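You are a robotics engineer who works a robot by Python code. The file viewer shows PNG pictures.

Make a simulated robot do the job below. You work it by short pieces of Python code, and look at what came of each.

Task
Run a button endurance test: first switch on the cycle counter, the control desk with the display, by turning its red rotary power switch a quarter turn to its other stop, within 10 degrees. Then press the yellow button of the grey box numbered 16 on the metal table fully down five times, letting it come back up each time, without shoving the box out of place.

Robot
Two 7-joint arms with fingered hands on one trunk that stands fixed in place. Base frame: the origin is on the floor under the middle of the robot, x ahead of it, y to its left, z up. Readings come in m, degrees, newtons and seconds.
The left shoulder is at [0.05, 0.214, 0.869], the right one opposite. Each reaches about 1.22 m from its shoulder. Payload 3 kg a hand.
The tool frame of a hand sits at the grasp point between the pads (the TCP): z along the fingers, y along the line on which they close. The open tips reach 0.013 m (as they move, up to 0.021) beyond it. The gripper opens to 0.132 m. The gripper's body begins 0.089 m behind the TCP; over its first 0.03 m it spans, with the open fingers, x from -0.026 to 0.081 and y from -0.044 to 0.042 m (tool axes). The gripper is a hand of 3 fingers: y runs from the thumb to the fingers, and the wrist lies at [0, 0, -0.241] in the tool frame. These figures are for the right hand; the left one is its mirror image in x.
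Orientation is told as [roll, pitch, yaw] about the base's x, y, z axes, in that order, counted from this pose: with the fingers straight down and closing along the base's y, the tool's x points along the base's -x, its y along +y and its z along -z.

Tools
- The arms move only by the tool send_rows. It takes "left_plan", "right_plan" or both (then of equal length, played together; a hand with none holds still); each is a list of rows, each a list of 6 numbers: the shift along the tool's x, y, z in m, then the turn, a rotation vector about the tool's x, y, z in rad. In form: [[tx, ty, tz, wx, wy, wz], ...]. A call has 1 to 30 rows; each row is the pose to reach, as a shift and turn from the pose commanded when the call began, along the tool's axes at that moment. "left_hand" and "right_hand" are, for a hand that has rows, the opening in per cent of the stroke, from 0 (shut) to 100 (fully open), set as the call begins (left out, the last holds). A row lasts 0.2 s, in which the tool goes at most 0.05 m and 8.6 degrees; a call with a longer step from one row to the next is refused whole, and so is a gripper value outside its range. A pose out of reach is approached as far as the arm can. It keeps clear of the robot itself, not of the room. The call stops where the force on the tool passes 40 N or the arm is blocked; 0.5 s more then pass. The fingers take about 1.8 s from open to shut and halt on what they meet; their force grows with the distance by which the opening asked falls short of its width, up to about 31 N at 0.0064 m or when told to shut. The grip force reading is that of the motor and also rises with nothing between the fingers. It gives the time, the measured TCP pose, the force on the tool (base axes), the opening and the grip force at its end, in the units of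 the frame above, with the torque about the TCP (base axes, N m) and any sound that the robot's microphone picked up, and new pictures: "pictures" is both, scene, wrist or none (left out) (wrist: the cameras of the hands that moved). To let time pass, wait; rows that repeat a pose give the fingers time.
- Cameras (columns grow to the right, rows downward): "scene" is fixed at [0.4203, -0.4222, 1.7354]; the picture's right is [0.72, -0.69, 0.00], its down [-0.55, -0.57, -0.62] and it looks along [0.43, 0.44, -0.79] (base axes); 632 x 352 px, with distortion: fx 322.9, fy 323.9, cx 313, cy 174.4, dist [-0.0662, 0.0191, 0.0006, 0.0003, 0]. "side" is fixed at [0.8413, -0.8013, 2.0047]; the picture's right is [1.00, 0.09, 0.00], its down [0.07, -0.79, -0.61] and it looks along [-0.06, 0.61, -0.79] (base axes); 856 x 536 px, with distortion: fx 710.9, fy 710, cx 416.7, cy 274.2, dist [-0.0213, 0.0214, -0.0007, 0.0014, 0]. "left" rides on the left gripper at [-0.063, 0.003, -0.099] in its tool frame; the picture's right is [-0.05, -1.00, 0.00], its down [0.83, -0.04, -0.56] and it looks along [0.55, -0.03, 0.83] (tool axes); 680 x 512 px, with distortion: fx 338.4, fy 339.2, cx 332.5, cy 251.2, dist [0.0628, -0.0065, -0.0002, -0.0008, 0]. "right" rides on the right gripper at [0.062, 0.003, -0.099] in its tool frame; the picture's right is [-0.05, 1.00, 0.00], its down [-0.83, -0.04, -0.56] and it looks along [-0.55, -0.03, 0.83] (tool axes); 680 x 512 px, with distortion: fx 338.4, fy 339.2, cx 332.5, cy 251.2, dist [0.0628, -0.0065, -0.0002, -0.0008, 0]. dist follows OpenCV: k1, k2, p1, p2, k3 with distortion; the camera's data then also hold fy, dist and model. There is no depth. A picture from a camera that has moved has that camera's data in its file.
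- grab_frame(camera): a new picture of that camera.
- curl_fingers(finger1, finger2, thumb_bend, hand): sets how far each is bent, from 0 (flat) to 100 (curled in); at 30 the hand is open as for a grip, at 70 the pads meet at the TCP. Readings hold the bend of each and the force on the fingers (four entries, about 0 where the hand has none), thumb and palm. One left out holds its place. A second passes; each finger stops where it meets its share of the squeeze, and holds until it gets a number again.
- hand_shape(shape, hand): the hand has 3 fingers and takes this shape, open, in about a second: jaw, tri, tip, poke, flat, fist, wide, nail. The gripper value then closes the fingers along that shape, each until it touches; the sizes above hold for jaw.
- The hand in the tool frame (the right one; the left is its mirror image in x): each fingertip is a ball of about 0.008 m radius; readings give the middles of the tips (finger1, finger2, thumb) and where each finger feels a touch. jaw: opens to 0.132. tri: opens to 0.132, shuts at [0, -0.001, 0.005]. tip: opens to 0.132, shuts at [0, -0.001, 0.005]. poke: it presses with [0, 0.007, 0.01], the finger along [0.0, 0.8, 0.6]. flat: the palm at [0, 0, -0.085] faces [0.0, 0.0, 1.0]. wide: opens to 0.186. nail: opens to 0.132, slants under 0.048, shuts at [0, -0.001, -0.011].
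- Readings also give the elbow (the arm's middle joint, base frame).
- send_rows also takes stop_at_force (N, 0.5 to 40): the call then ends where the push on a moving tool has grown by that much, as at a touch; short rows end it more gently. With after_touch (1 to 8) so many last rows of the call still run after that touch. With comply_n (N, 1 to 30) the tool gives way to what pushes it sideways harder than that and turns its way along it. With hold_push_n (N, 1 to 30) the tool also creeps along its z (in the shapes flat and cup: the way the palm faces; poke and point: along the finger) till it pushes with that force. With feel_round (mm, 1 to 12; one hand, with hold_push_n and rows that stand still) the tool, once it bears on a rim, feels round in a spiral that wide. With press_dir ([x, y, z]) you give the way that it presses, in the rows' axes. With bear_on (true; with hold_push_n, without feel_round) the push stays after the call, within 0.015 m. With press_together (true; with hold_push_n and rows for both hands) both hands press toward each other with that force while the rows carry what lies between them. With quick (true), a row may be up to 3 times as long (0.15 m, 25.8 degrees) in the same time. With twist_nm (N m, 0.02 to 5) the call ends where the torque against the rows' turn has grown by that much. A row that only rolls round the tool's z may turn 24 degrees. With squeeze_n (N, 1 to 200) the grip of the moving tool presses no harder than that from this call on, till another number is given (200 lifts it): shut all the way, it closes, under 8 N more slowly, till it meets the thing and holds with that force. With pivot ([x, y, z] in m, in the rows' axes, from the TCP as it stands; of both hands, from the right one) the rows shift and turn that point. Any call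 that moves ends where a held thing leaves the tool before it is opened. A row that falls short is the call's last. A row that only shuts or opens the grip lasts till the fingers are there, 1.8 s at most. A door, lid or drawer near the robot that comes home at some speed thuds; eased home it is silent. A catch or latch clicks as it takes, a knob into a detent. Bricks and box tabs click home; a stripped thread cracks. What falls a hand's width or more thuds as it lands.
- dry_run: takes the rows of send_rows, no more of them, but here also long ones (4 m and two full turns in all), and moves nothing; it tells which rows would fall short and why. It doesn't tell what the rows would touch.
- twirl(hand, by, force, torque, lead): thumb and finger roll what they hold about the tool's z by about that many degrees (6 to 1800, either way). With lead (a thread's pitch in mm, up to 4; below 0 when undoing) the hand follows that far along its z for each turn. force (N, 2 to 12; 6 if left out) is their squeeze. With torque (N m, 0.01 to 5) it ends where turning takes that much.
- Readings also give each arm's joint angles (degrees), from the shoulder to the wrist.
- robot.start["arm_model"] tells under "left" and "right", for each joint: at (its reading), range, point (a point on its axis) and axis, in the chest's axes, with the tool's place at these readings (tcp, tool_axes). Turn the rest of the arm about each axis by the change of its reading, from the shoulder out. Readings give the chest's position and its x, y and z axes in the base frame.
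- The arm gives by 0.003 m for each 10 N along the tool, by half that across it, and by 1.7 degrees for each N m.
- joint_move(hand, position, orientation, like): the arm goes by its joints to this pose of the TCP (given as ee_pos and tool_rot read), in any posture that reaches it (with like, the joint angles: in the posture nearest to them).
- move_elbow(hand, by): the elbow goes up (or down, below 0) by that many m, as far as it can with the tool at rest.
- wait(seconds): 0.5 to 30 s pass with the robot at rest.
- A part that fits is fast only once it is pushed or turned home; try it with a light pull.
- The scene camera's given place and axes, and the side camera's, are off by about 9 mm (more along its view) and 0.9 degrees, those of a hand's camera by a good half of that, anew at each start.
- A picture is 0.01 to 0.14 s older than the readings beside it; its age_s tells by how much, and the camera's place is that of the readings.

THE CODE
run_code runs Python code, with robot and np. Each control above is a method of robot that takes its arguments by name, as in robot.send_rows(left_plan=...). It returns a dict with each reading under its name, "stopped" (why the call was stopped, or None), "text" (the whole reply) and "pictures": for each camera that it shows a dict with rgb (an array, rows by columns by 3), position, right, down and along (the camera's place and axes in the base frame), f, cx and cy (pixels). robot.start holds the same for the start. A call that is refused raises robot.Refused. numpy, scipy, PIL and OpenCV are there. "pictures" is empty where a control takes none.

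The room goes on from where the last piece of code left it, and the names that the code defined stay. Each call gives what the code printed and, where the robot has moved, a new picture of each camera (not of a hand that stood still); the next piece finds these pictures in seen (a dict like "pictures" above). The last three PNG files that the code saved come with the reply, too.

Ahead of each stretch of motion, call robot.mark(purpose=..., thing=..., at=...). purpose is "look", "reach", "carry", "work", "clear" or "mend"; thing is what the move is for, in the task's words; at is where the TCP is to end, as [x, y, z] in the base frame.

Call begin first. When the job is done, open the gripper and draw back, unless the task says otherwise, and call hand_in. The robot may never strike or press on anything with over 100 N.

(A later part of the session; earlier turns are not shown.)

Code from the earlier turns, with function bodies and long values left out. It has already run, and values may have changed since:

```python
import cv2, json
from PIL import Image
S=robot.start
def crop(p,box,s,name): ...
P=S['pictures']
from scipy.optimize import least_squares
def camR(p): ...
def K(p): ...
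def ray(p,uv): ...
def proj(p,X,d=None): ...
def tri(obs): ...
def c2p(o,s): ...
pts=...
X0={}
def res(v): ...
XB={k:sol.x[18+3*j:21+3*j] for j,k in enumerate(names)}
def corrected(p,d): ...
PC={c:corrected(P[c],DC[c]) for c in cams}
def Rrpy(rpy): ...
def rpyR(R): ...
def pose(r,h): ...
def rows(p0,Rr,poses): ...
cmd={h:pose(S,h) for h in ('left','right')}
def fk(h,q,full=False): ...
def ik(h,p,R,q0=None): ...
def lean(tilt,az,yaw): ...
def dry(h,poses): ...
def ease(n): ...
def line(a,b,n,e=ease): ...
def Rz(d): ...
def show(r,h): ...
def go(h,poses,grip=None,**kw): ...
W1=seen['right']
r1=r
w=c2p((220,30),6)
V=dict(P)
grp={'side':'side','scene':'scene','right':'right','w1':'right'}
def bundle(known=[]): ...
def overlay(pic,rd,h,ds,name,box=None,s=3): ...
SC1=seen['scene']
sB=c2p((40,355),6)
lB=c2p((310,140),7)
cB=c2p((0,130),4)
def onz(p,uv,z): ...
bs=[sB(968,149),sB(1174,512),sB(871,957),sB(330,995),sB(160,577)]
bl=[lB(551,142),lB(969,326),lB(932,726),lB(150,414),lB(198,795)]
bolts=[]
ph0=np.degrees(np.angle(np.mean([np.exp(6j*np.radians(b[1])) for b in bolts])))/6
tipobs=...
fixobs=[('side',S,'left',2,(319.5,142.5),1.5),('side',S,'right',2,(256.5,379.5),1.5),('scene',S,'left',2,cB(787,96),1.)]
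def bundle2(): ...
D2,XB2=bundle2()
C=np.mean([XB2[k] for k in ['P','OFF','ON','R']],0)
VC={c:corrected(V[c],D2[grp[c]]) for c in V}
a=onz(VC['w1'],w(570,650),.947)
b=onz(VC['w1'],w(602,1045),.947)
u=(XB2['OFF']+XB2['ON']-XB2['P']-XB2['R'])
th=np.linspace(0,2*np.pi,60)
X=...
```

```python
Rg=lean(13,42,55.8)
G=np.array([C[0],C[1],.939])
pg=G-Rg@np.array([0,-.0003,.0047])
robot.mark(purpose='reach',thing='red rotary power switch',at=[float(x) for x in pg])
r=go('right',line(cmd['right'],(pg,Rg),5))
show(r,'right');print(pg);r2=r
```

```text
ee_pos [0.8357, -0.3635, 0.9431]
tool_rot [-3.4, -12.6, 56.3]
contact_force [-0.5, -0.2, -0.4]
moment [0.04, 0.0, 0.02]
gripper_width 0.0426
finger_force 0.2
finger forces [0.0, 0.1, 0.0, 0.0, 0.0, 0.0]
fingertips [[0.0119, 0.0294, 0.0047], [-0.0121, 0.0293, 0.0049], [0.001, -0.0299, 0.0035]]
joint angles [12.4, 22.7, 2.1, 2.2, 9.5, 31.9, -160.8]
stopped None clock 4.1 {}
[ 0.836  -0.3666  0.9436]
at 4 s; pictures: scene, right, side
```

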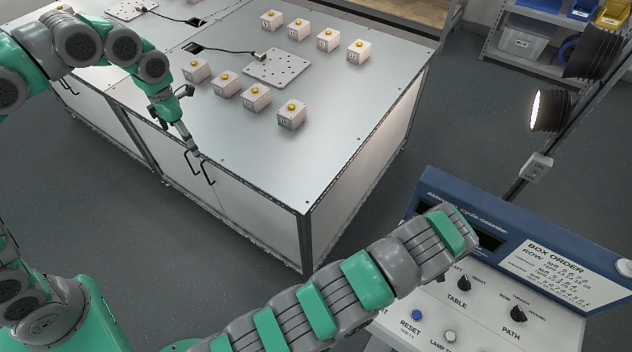

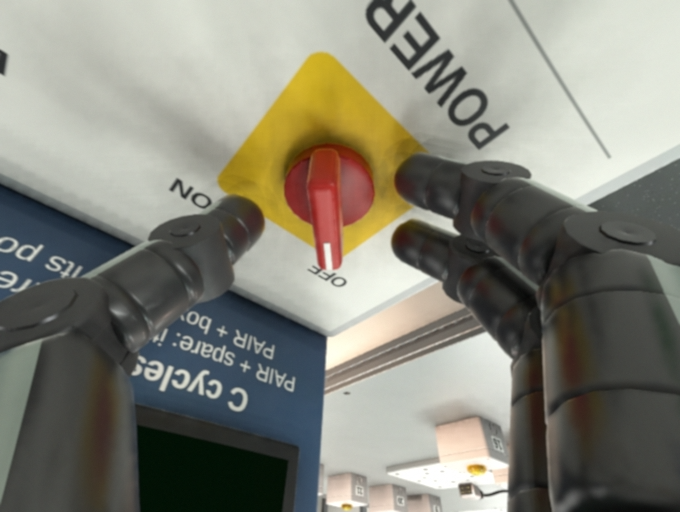

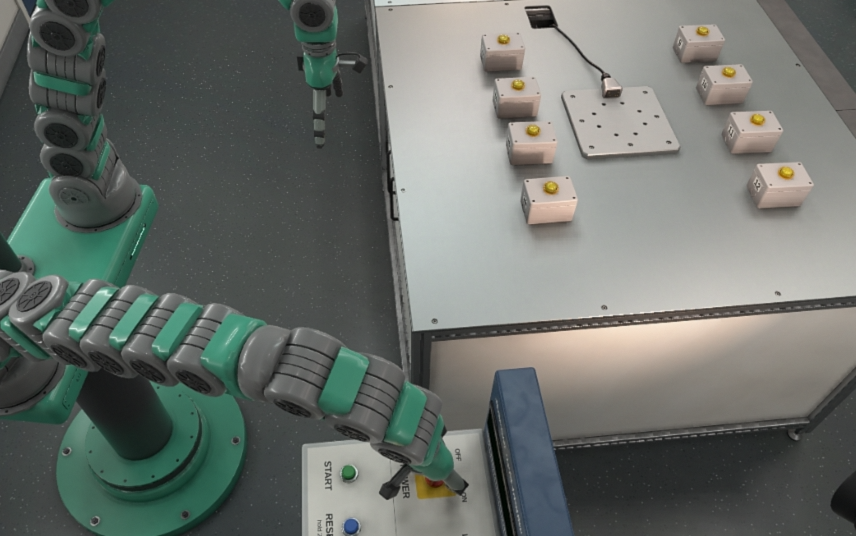

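```python
W2=seen['right'];V['w2']=W2;grp['w2']='right'
W2c=corrected(W2,D2['right'])
print(W2['position'],W2['age_s'])
p,R=pose(r2,'right');print('cam in tool',R.T@(W2['position']-p));p,R=pose(r1,'right');print(R.T@(W1['position']-p))
s=5;im=cv2.resize(W2['rgb'],None,fx=s,fy=s,interpolation=cv2.INTER_CUBIC)
for X in [XB2[k] for k in ['P','OFF','ON','R','tip']]+[G]:
    uv=proj(W2c,X)[0];print(uv);cv2.circle(im,tuple(int(a) for a in (uv+.5)*s),4,(0,0,255),-1)
Image.fromarray(im[30*s:300*s,200*s:460*s]).save('a.png')
```

```text
[ 0.7828 -0.4281  1.025 ] 0.095
cam in tool [ 0.0632  0.0023 -0.0984]
[ 0.0634  0.0048 -0.0994]
[449.4615 177.4599]
[334.7125 259.6825]
[211.6948 181.9247]
[317.0065  45.4313]
[328.2521 268.8981]
[324.7414 215.7933]
at 4 s; pictures: a.png
```

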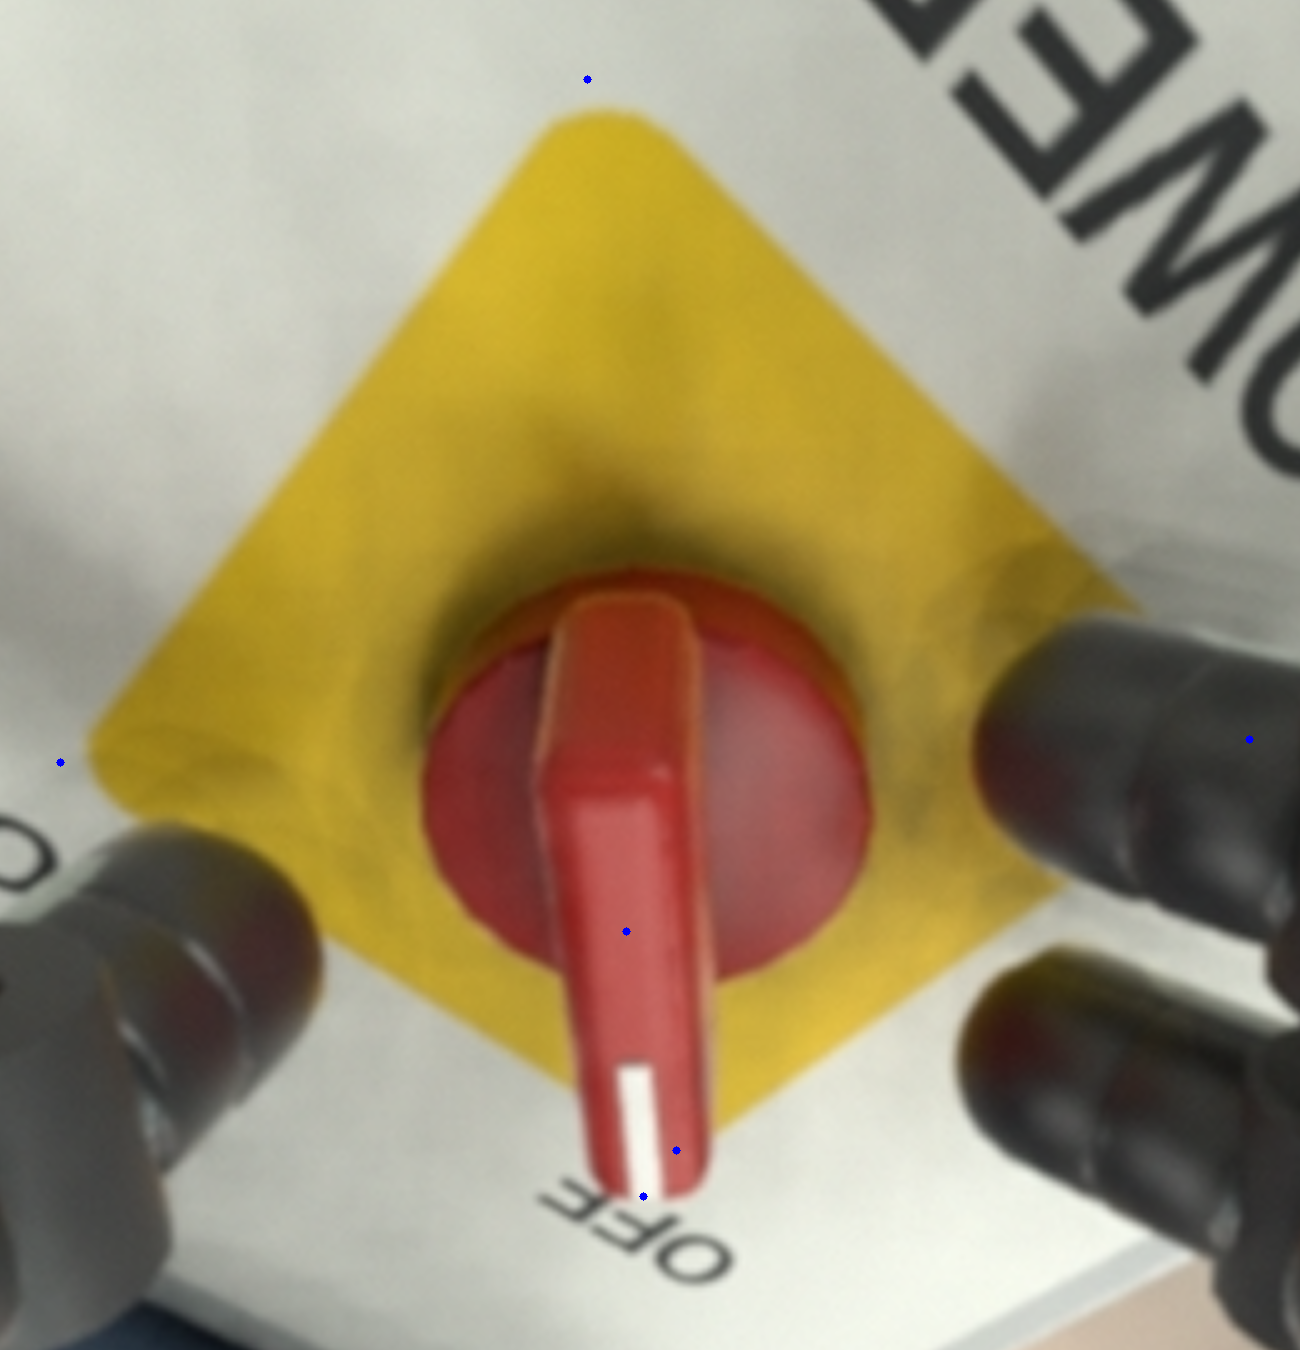

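```python
robot.mark(purpose='reach',thing='red rotary power switch',at=[float(x) for x in pg])
r=go('right',[cmd['right']],grip=0,squeeze_n=25)
show(r,'right');r3=r
```

```text
ee_pos [0.8356, -0.3648, 0.9438]
tool_rot [-3.3, -12.6, 56.3]
contact_force [0.7, 0.0, 0.1]
moment [0.06, 0.17, 0.03]
gripper_width 0.0086
finger_force 25.2
finger forces [10.4, 7.3, 0.0, 0.0, 17.1, 0.1]
fingertips [[0.0113, 0.0158, 0.005], [-0.0117, 0.0088, 0.0049], [-0.0004, -0.0107, 0.0043]]
joint angles [12.4, 22.8, 2.1, 2.1, 9.5, 32.1, -160.8]
stopped None clock 6.0 {}
at 6 s; pictures: scene, right, side
```

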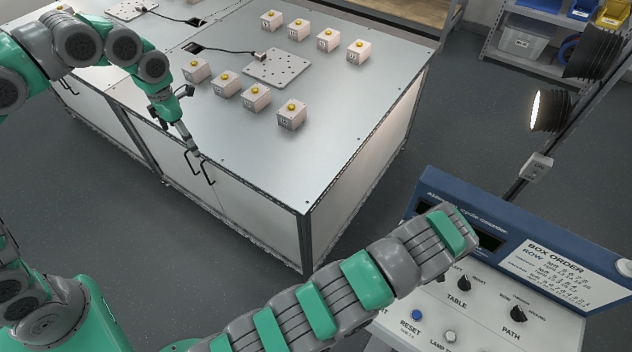

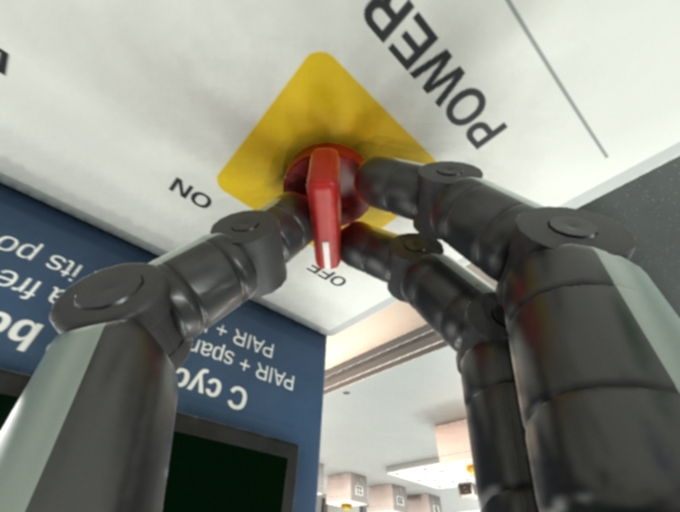

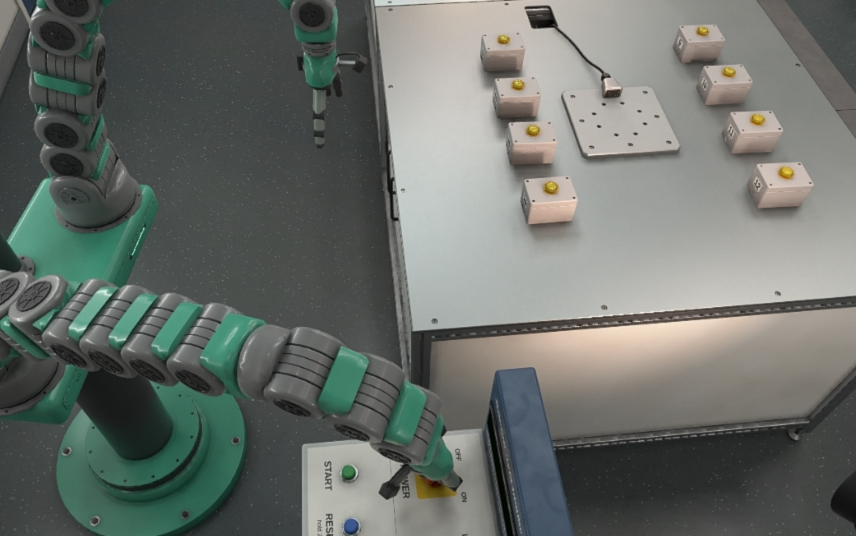

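```python
def about(pose_,a): 
    return (G+Rz(a)@(pose_[0]-G),Rz(a)@pose_[1])
g0=cmd['right']
angs=[3,9,17,25,33,41,49,57,65,73,80,86,90,92]
pl=[about(g0,-a) for a in angs]
robot.mark(purpose='work',thing='red rotary power switch',at=[float(x) for x in pl[-1][0]])
r=go('right',pl,twist_nm=0.7)
print(r['text']);r4=r
```

```text
clock: 9.3
left_ee_pos: [0.5726, 0.2634, 1.1079]
left_tool_rot: [0.1, 0.0, 0.1]
left_contact_force: [-0.9, 0.2, 0.0]
left_moment: [0.0, -0.04, -0.06]
left_gripper_width: 0.1322
left_finger_force: 0.1
left_shape: jaw
left_bend: [30.0, 30.0, 30.0]
left_finger forces: [0.0, 0.1, 0.0, 0.0, 0.0, 0.0]
left_fingertips: [[-0.0121, 0.0737, 0.0051], [0.0122, 0.0737, 0.0053], [0.0, -0.0744, 0.0044]]
left_joint angles: [6.9, 6.5, -1.0, 17.3, 1.9, 30.5, 83.8]
left_elbow: [0.3297, 0.2392, 1.4469]
right_ee_pos: [0.8358, -0.3653, 0.9436]
right_tool_rot: [-3.1, -12.6, -35.5]
right_contact_force: [-0.7, 0.3, 1.7]
right_moment: [0.03, -0.05, 0.2]
right_gripper_width: 0.0079
right_finger_force: 25.1
right_shape: jaw
right_bend: [70.0, 69.0, 69.0]
right_finger forces: [9.9, 14.9, 0.0, 0.0, 22.4, 0.0]
right_fingertips: [[0.0121, 0.0093, 0.0033], [-0.0115, 0.0098, 0.0052], [-0.0004, -0.0099, 0.0028]]
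right_touch: [[0.0124, 0.0057, 0.0046], [-0.0114, 0.0059, 0.0051], [0.0001, -0.0034, 0.0027]]
right_joint angles: [3.8, 21.4, 2.2, 4.4, -10.5, 29.5, -62.7]
right_elbow: [0.5456, -0.2708, 1.2433]
right joints allow a turn about the tool's z of: [240.0, -110.0]
chest position: [0.0008, -0.0007, 0.9535]
chest axes: [[1.0, 0.0001, 0.0], [-0.0001, 1.0, 0.0], [0.0, 0.0, 1.0]]
heard: click
at 9 s; pictures: scene, right, side
```

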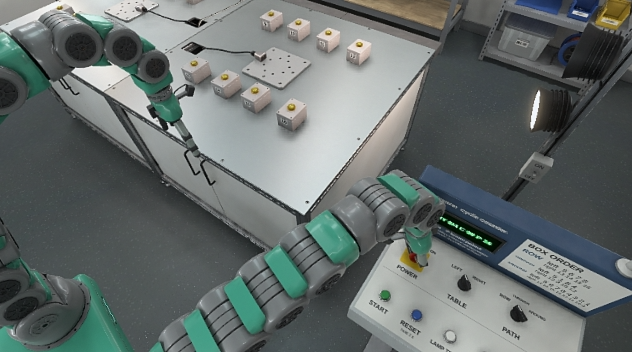

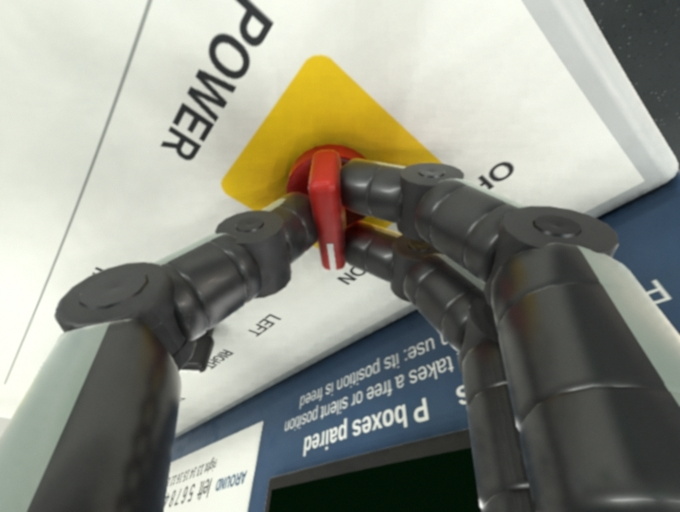

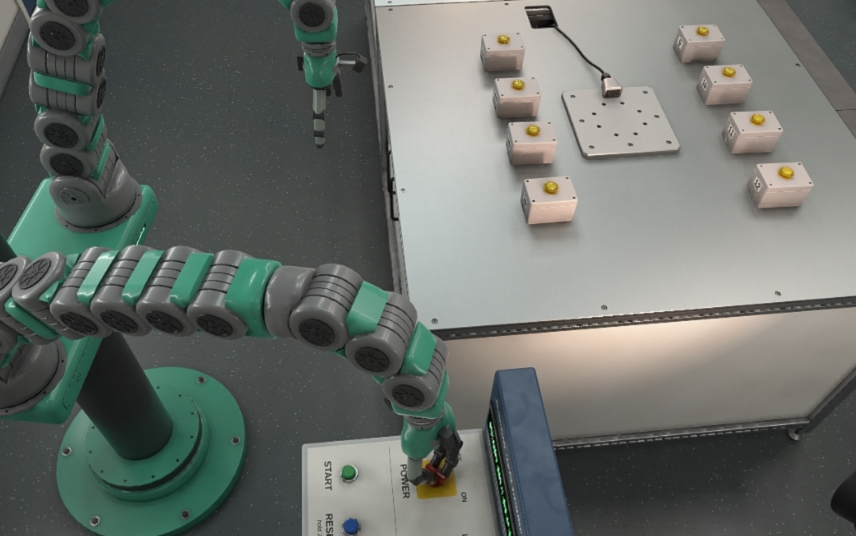

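```python
def bez(ps,s):
    ps=[np.array(p,float) for p in ps]
    while len(ps)>1: ps=[a*(1-s)+b*s for a,b in zip(ps[:-1],ps[1:])]
    return ps[0]
p0,Rr=cmd['right']
end=np.array([.70,-.28,1.08])
pl=[(p0,Rr),(p0-0.002*Rr[:,2],Rr)]+[(bez([p0,p0+[-.012,.012,.11],end],s),Rr) for s in (.06,.17,.32,.48,.65,.81,.93,1.)]
print(np.round([np.linalg.norm(a[0]-b[0]) for a,b in zip(pl[:-1],pl[1:])],3))
t=robot.dry_run(right_plan=rows(p0,Rr,pl))['text'];print(t)
if t.startswith('every'):
    robot.mark(purpose='clear',thing='red rotary power switch',at=[float(x) for x in end])
    r=go('right',pl,grip=100);show(r,'right');r5=r
```

```text
[0.002 0.011 0.023 0.03  0.033 0.037 0.038 0.032 0.02 ]
every row is in reach
right fingertips at the last pose, as now bent (base frame): [[0.697, -0.266, 1.074], [0.716, -0.28, 1.077], [0.694, -0.289, 1.078]]
ee_pos [0.6987, -0.2802, 1.0796]
tool_rot [-3.1, -12.8, -35.8]
contact_force [0.4, 0.9, 0.1]
moment [0.0, -0.01, 0.01]
gripper_width 0.1315
finger_force 0.0
finger forces [0.1, 0.0, 0.0, 0.0, 0.0, 0.1]
fingertips [[0.0119, 0.0737, 0.0054], [-0.0121, 0.0732, 0.0044], [-0.0004, -0.075, 0.0052]]
joint angles [1.2, 10.9, -0.3, 13.7, -9.4, 27.9, -54.5]
stopped None clock 13.6 {}
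at 14 s; pictures: scene, right, side
```

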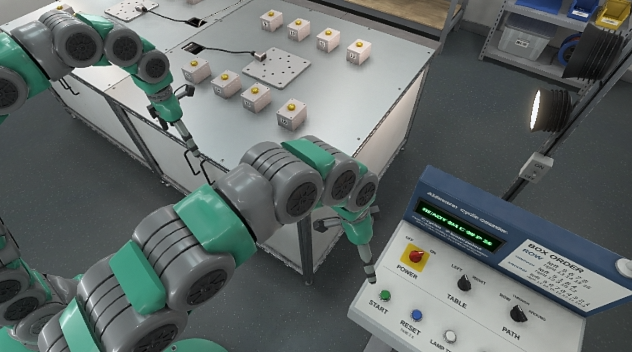

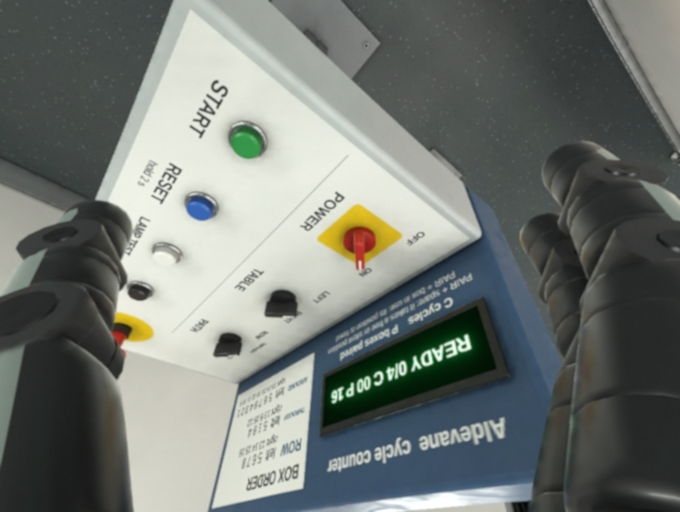

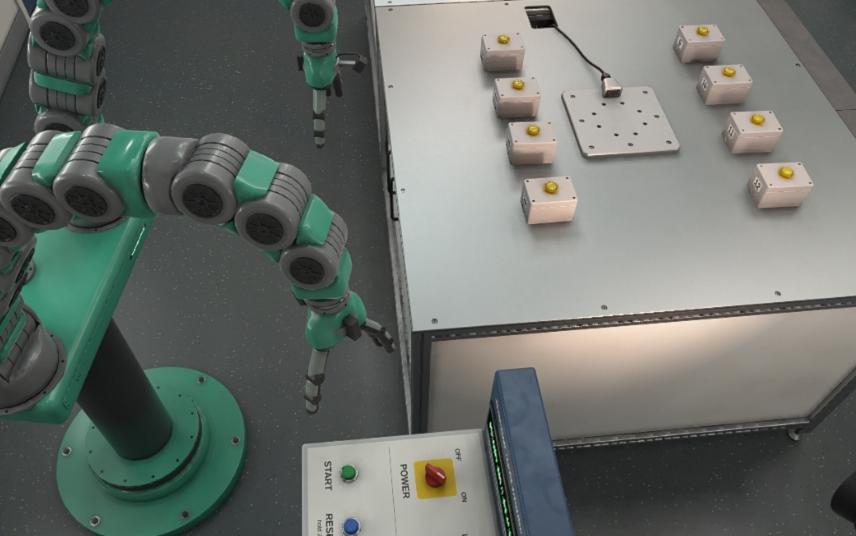

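```python
W3=seen['right'];W3c=corrected(W3,D2['right'])
crop(W3,(310,195,410,290),12,'a.png')
robot.mark(purpose='reach',thing='yellow button of box 16',at=[1.045,.367,.90])
r=robot.hand_shape(shape='poke',hand='left');show(r,'left');print(r['left_bend']);r6=r
```

```text
ee_pos [0.5727, 0.2634, 1.1079]
tool_rot [0.1, 0.0, 0.1]
contact_force [0.6, -0.9, 0.0]
moment [-0.01, -0.01, 0.02]
gripper_width 0.0
finger_force 0.0
finger forces [0.0, 0.0, 0.0, 0.0, 0.0, 0.1]
fingertips [[-0.0125, 0.0131, -0.018], [0.012, 0.0126, -0.0179], [-0.0005, 0.0262, -0.013]]
joint angles [6.9, 6.5, -1.0, 17.3, 1.9, 30.5, 83.8]
stopped None clock 15.2 {}
[74.0, 74.0, 100.0]
at 15 s; pictures: scene, left, side, a.png
```

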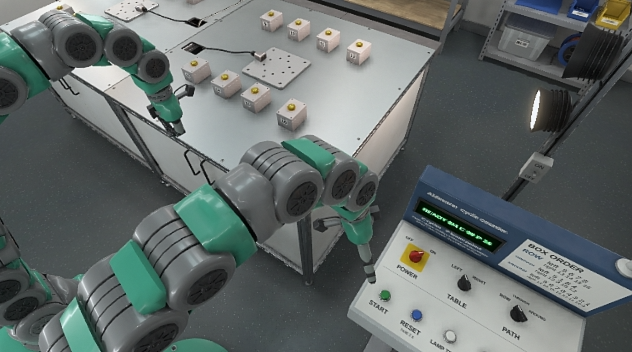

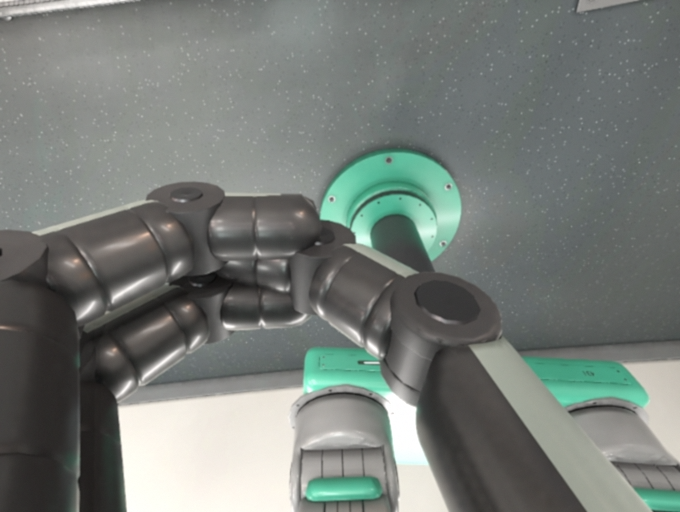

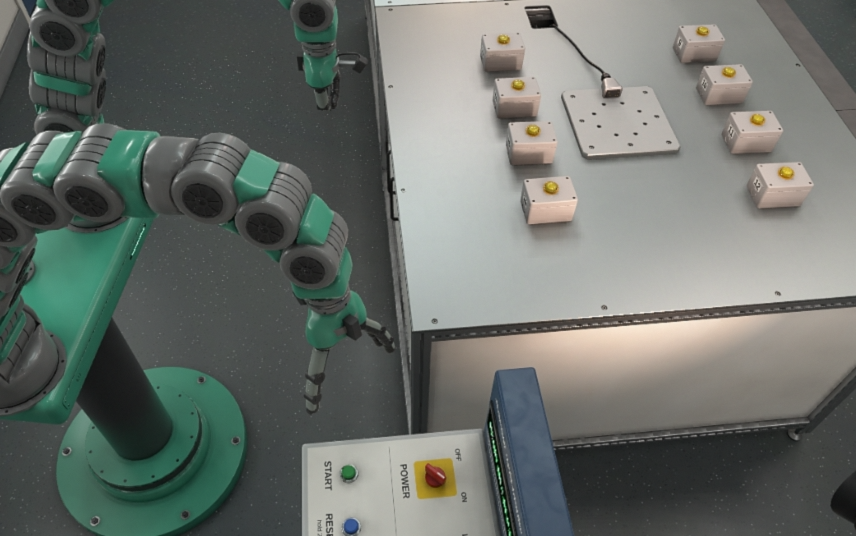

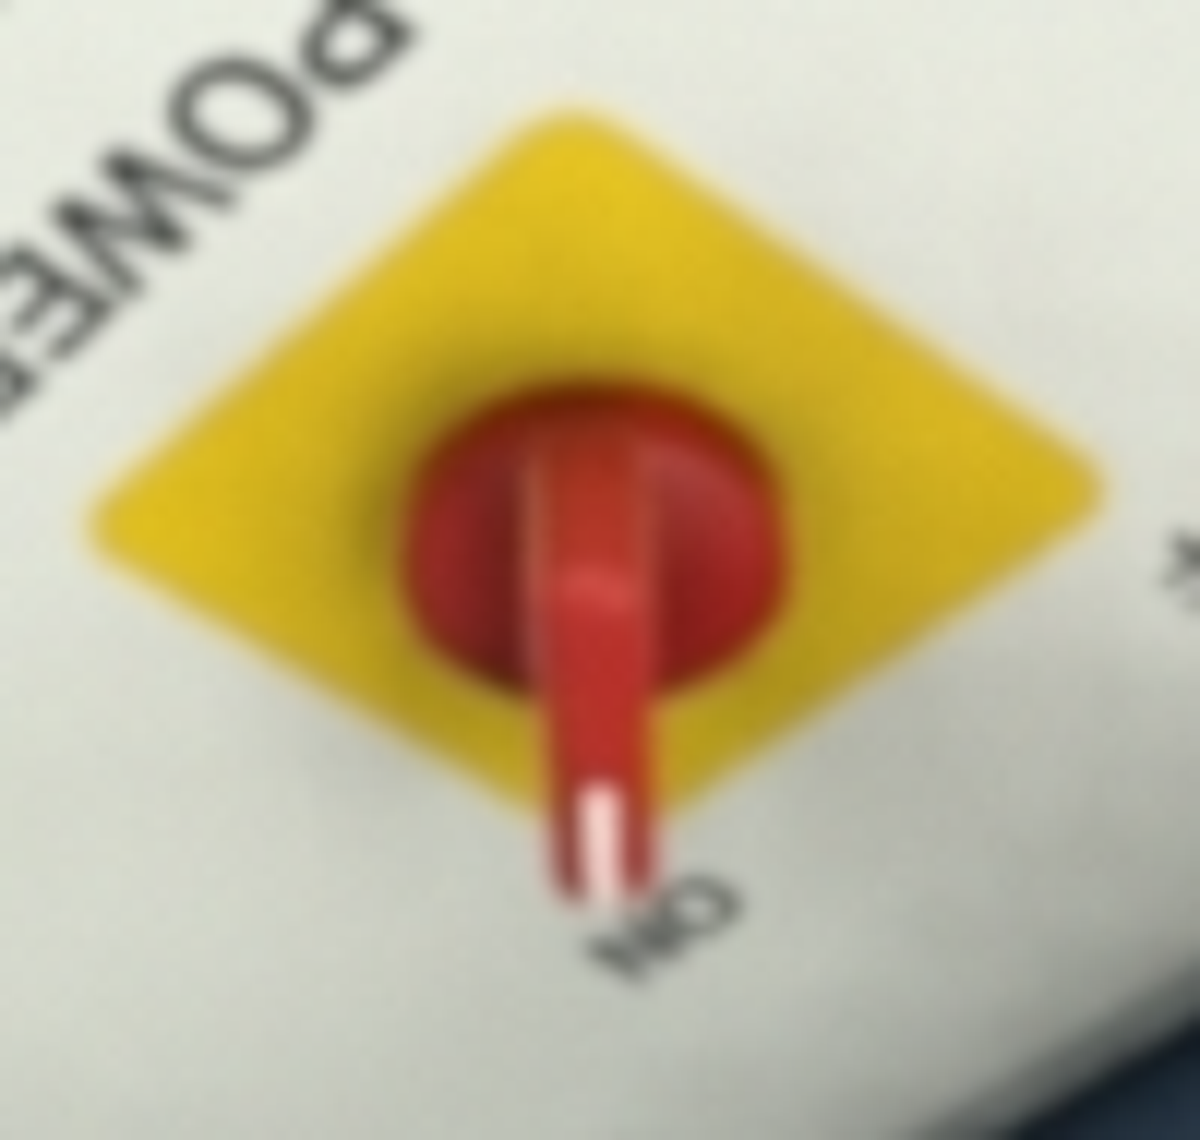

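```python
w3=c2p((310,195),12)
a=onz(W3c,w3(594,590),.947);b=onz(W3c,w3(605,905),.947);print('handle',np.degrees(np.arctan2(*(b-a)[[1,0]])))
print(r6['text'])
g=robot.grab_frame(camera='left');print(g['text'])
im=g['pictures']['left']['rgb'];im=np.clip(255*(im/255.)**0.6,0,255).astype(np.uint8)
crop(im,(0,150,520,420),3,'a.png')
crop(seen['side'],(290,40,380,130),12,'b.png')
crop(seen['scene'],(135,70,210,145),14,'c.png')
```

```text
handle -34.33770593913243
clock: 15.2
left_ee_pos: [0.5727, 0.2634, 1.1079]
left_tool_rot: [0.1, 0.0, 0.1]
left_contact_force: [0.6, -0.9, 0.0]
left_moment: [-0.01, -0.01, 0.02]
left_gripper_width: 0.0
left_finger_force: 0.0
left_shape: poke
left_bend: [74.0, 74.0, 100.0]
left_finger forces: [0.0, 0.0, 0.0, 0.0, 0.0, 0.1]
left_fingertips: [[-0.0125, 0.0131, -0.018], [0.012, 0.0126, -0.0179], [-0.0005, 0.0262, -0.013]]
left_joint angles: [6.9, 6.5, -1.0, 17.3, 1.9, 30.5, 83.8]
left_elbow: [0.3297, 0.2392, 1.4469]
right_ee_pos: [0.698, -0.2792, 1.081]
right_tool_rot: [-3.1, -12.7, -35.8]
right_contact_force: [0.4, -0.2, 0.5]
right_moment: [0.03, 0.01, 0.0]
right_gripper_width: 0.1315
right_finger_force: 0.0
right_shape: jaw
right_bend: [30.0, 30.0, 28.0]
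right_finger forces: [0.0, 0.0, 0.0, 0.0, 0.0, 0.0]
right_fingertips: [[0.0119, 0.0737, 0.0054], [-0.0121, 0.0732, 0.0044], [-0.0004, -0.075, 0.0052]]
right_joint angles: [1.1, 10.9, -0.3, 13.7, -9.3, 28.0, -54.5]
right_elbow: [0.4112, -0.2194, 1.3995]
chest position: [0.0008, -0.0007, 0.9535]
chest axes: [[1.0, 0.0, 0.0], [0.0, 1.0, 0.0], [0.0, 0.0, 1.0]]
taken
at 15 s; pictures: a.png, b.png, c.png
```

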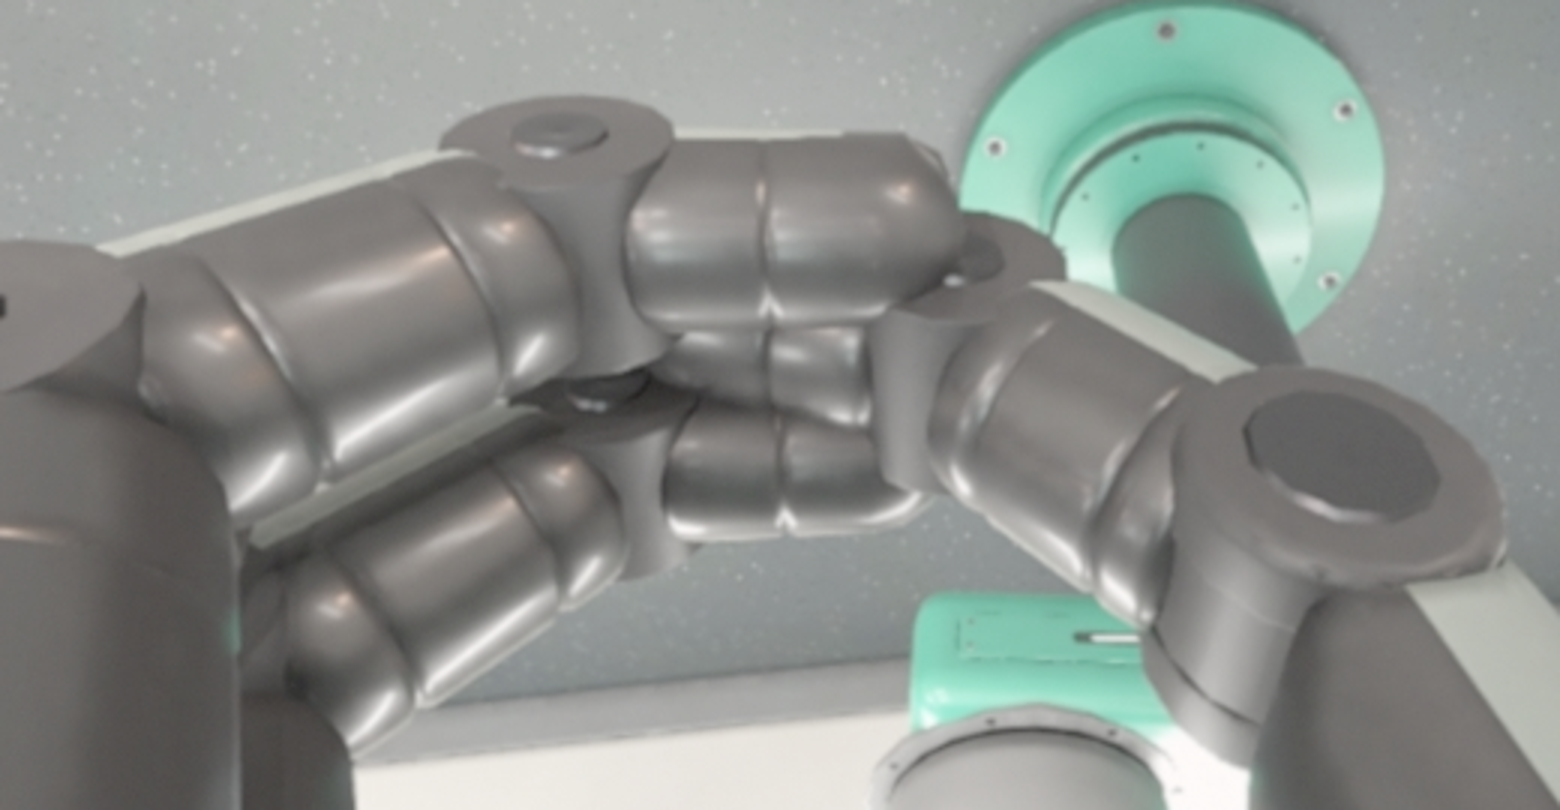

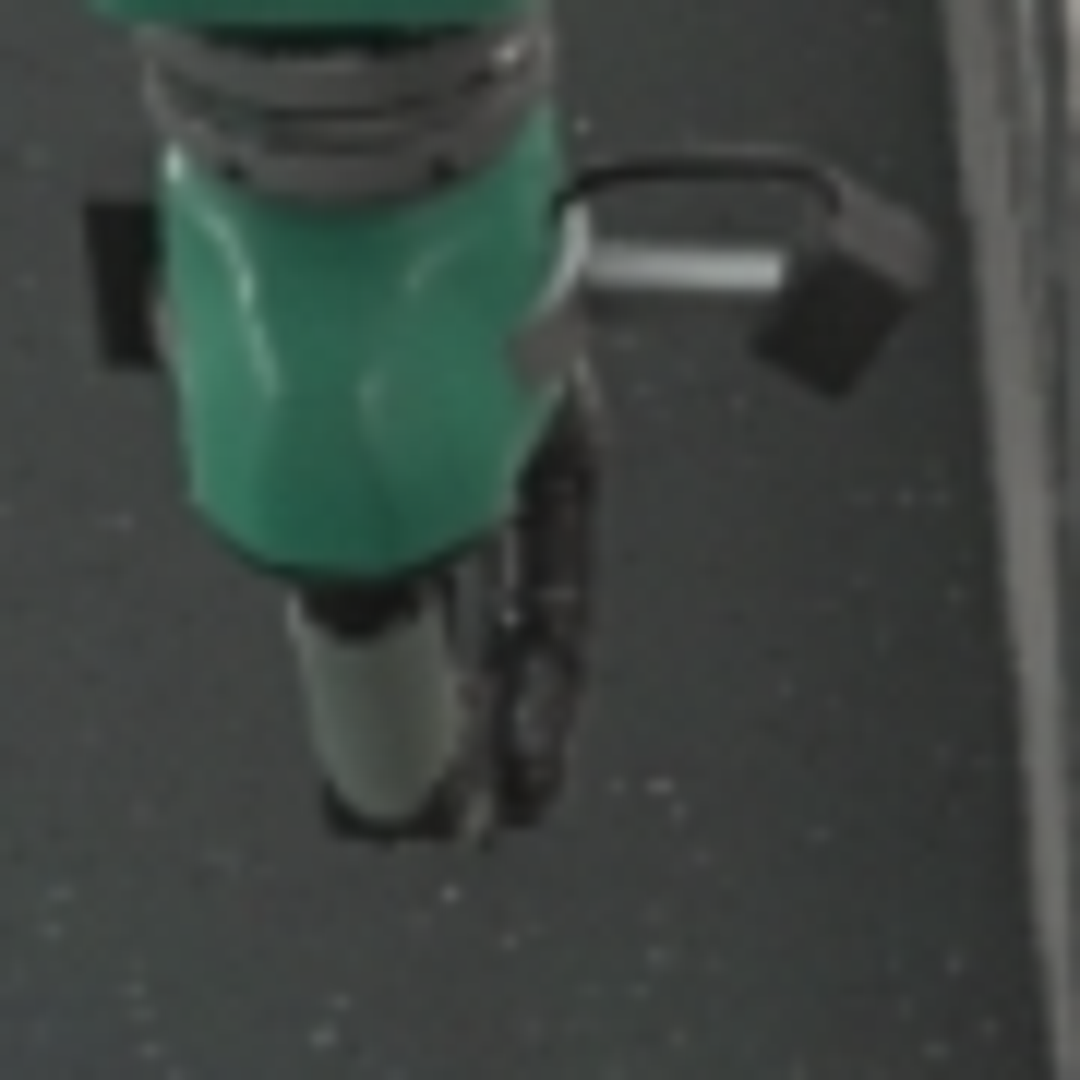

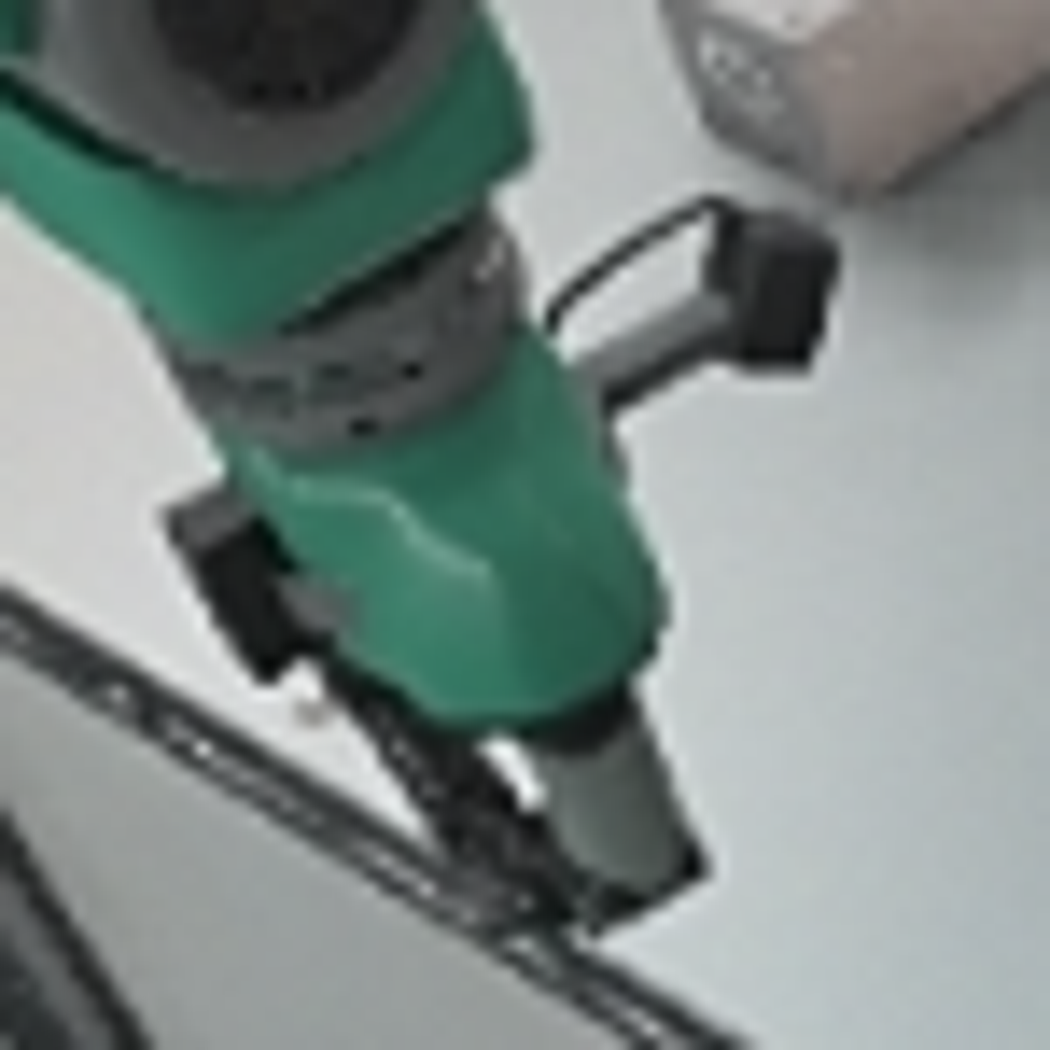

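```python
B=np.mean([XB2[k] for k in('s1','s2','s3','s4')],0);print(B,XB2['b16'])
for t in (40,44,48,52):
    Rb=lean(t,9,9)
    pre=(np.array([1.012,.361,.912]),Rb)
    pl=line(cmd['left'],pre,13)+[(np.array([1.045,.367,z]),Rb) for z in (.89,.87,.85)]
    p0,Rr=cmd['left']
    print(t,robot.dry_run(left_plan=rows(p0,Rr,pl))['text'])
```

```text
[1.0461 0.3672 0.8473] [1.0455 0.3666 0.8567]
40 left hand would fall short: row 14, 15, 16 (row 14: the arm can't take that pose from this posture; short by 0.02 m and 0.0 degrees; no clear posture reaches the last pose from here; it does with the tool turned by [10.0, -9.0, 7.0] degrees about the base axes)
left fingertips at the last pose, as now bent (base frame): [[1.041, 0.378, 0.871], [1.023, 0.375, 0.856], [1.033, 0.39, 0.859]]
44 every row is in reach
left fingertips at the last pose, as now bent (base frame): [[1.039, 0.378, 0.871], [1.022, 0.375, 0.854], [1.032, 0.39, 0.859]]
48 every row is in reach
left fingertips at the last pose, as now bent (base frame): [[1.038, 0.378, 0.87], [1.022, 0.375, 0.853], [1.032, 0.39, 0.858]]
52 every row is in reach
left fingertips at the last pose, as now bent (base frame): [[1.036, 0.377, 0.87], [1.022, 0.375, 0.851], [1.031, 0.39, 0.858]]
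at 15 s; pictures: scene, side
```

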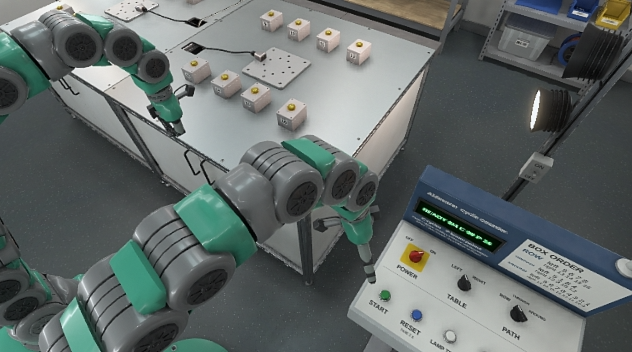

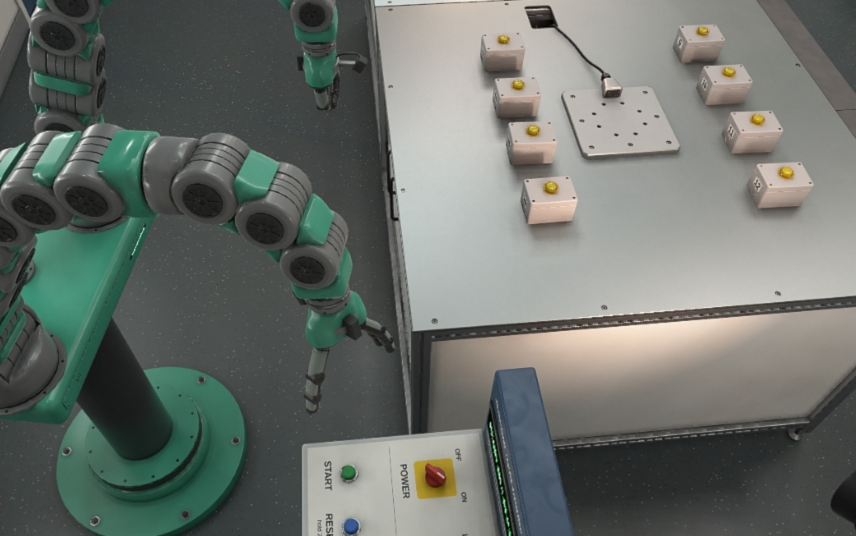

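```python
Rb=lean(48,9,9)
pre=(np.array([1.015,.361,.912]),Rb)
robot.mark(purpose='reach',thing='yellow button of box 16',at=[float(x) for x in pre[0]])
r=go('left',line(cmd['left'],pre,14),grip=0)
show(r,'left');print(r['left_bend'],r['left_shape']);r7=r
```

```text
ee_pos [1.0202, 0.3607, 0.9113]
tool_rot [0.1, -47.7, 8.7]
contact_force [-0.1, -0.4, 0.1]
moment [-0.03, 0.0, 0.01]
gripper_width 0.0
finger_force 0.0
finger forces [0.0, 0.1, 0.1, 0.1, 0.0, 0.0]
fingertips [[-0.0119, 0.0151, -0.0202], [0.0121, 0.0144, -0.0196], [-0.0006, 0.0276, -0.0159]]
joint angles [10.0, 23.8, -1.0, 7.1, -0.1, 10.9, 90.9]
stopped None clock 18.5 {}
[73.0, 73.0, 100.0] poke
at 19 s; pictures: scene, left, side
```

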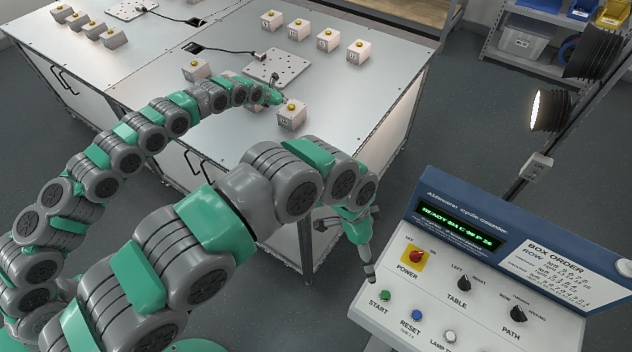

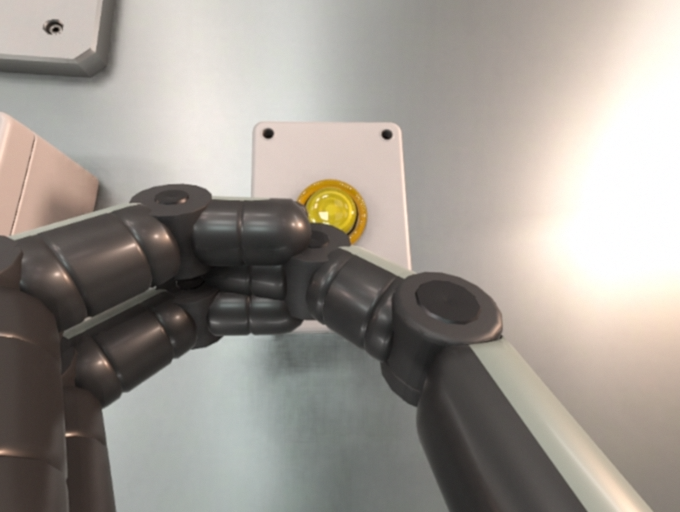

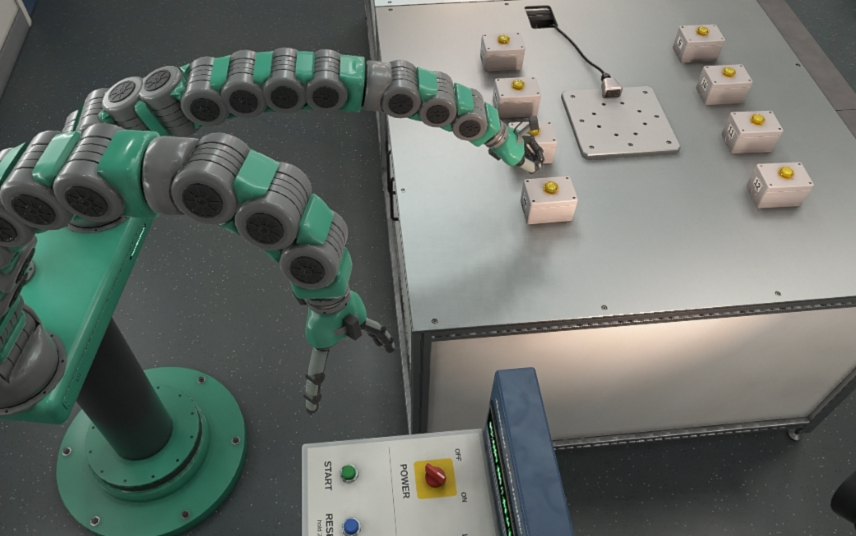

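```python
L1=seen['left']
robot.mark(purpose='mend',thing='yellow button of box 16',at=[float(x) for x in pre[0]])
r=robot.curl_fingers(finger1=30,finger2=30,thumb_bend=70,hand='left')
show(r,'left');print(r['left_bend'],r['left_shape']);r8=r
```

```text
ee_pos [1.0202, 0.3607, 0.9112]
tool_rot [0.1, -47.8, 8.6]
contact_force [-0.5, -0.5, 0.2]
moment [0.02, -0.01, 0.01]
gripper_width 0.0
finger_force 0.0
finger forces [0.0, 0.1, 0.0, 0.0, 0.0, 0.1]
fingertips [[-0.0115, 0.0134, -0.0108], [0.0122, 0.0126, -0.0108], [-0.0006, 0.014, -0.0104]]
joint angles [10.0, 23.7, -1.0, 7.3, -0.1, 10.7, 90.9]
stopped None clock 19.8 {}
[72.0, 72.0, 91.0] fingers
at 20 s; pictures: scene, side
```

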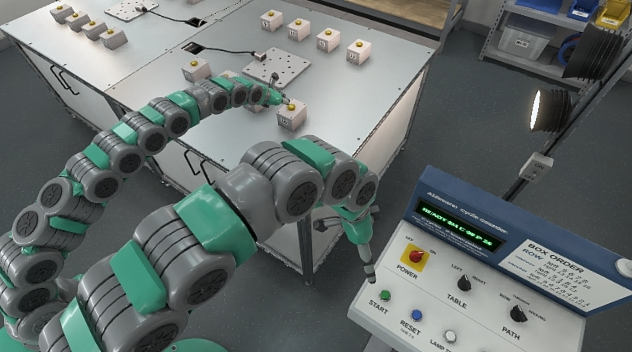

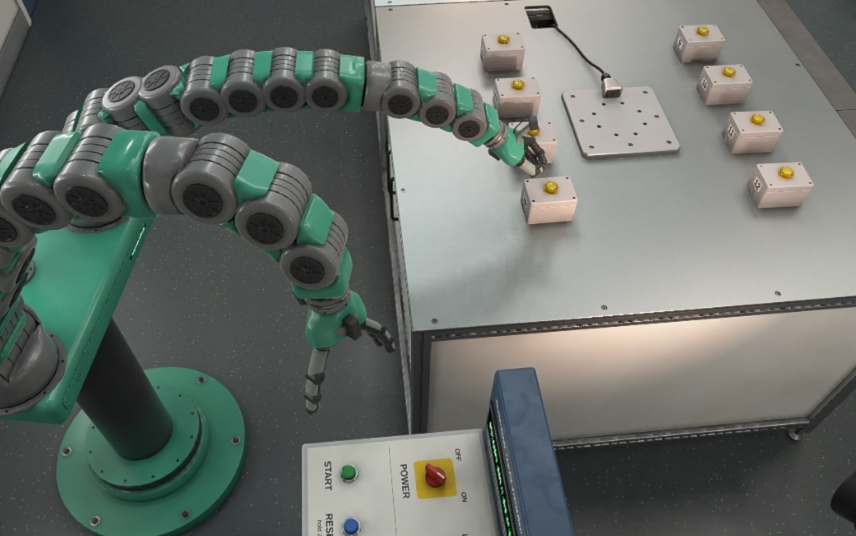

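```python
print(r8['text'])
g=robot.grab_frame(camera='left');print({k:v for k,v in g.items() if k!='pictures'})
im=g['pictures']['left']['rgb'];im=np.clip(255*(im/255.)**0.7,0,255).astype(np.uint8)
crop(im,(0,80,680,450),2,'a.png')
```

```text
clock: 19.8
left_ee_pos: [1.0202, 0.3607, 0.9112]
left_tool_rot: [0.1, -47.8, 8.6]
left_contact_force: [-0.5, -0.5, 0.2]
left_mean force: [0.08, 0.15, -0.24]
left_moment: [0.02, -0.01, 0.01]
left_gripper_width: 0.0
left_finger_force: 0.0
left_shape: fingers
left_bend: [72.0, 72.0, 91.0]
left_finger forces: [0.0, 0.1, 0.0, 0.0, 0.0, 0.1]
left_fingertips: [[-0.0115, 0.0134, -0.0108], [0.0122, 0.0126, -0.0108], [-0.0006, 0.014, -0.0104]]
left_joint angles: [10.0, 23.7, -1.0, 7.3, -0.1, 10.7, 90.9]
left_elbow: [0.5725, 0.2974, 1.1656]
right_ee_pos: [0.6979, -0.2792, 1.081]
right_tool_rot: [-3.1, -12.7, -35.8]
right_contact_force: [0.2, -0.2, -0.6]
right_mean force: [-0.14, 0.1, 0.07]
right_moment: [-0.05, -0.06, 0.02]
right_gripper_width: 0.1315
right_finger_force: 0.0
right_shape: jaw
right_bend: [30.0, 30.0, 28.0]
right_finger forces: [0.0, 0.1, 0.0, 0.0, 0.1, 0.0]
right_fingertips: [[0.0119, 0.0737, 0.0054], [-0.0121, 0.0732, 0.0044], [-0.0004, -0.075, 0.0052]]
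right_joint angles: [1.1, 10.9, -0.3, 13.7, -9.3, 28.0, -54.5]
right_elbow: [0.4112, -0.2194, 1.3995]
chest position: [0.0008, -0.0007, 0.9535]
chest axes: [[1.0, 0.0, 0.0], [0.0, 1.0, 0.0], [0.0, 0.0, 1.0]]
{'stopped': None, 'text': 'taken', 'taken': ''}
at 20 s; pictures: a.png
```

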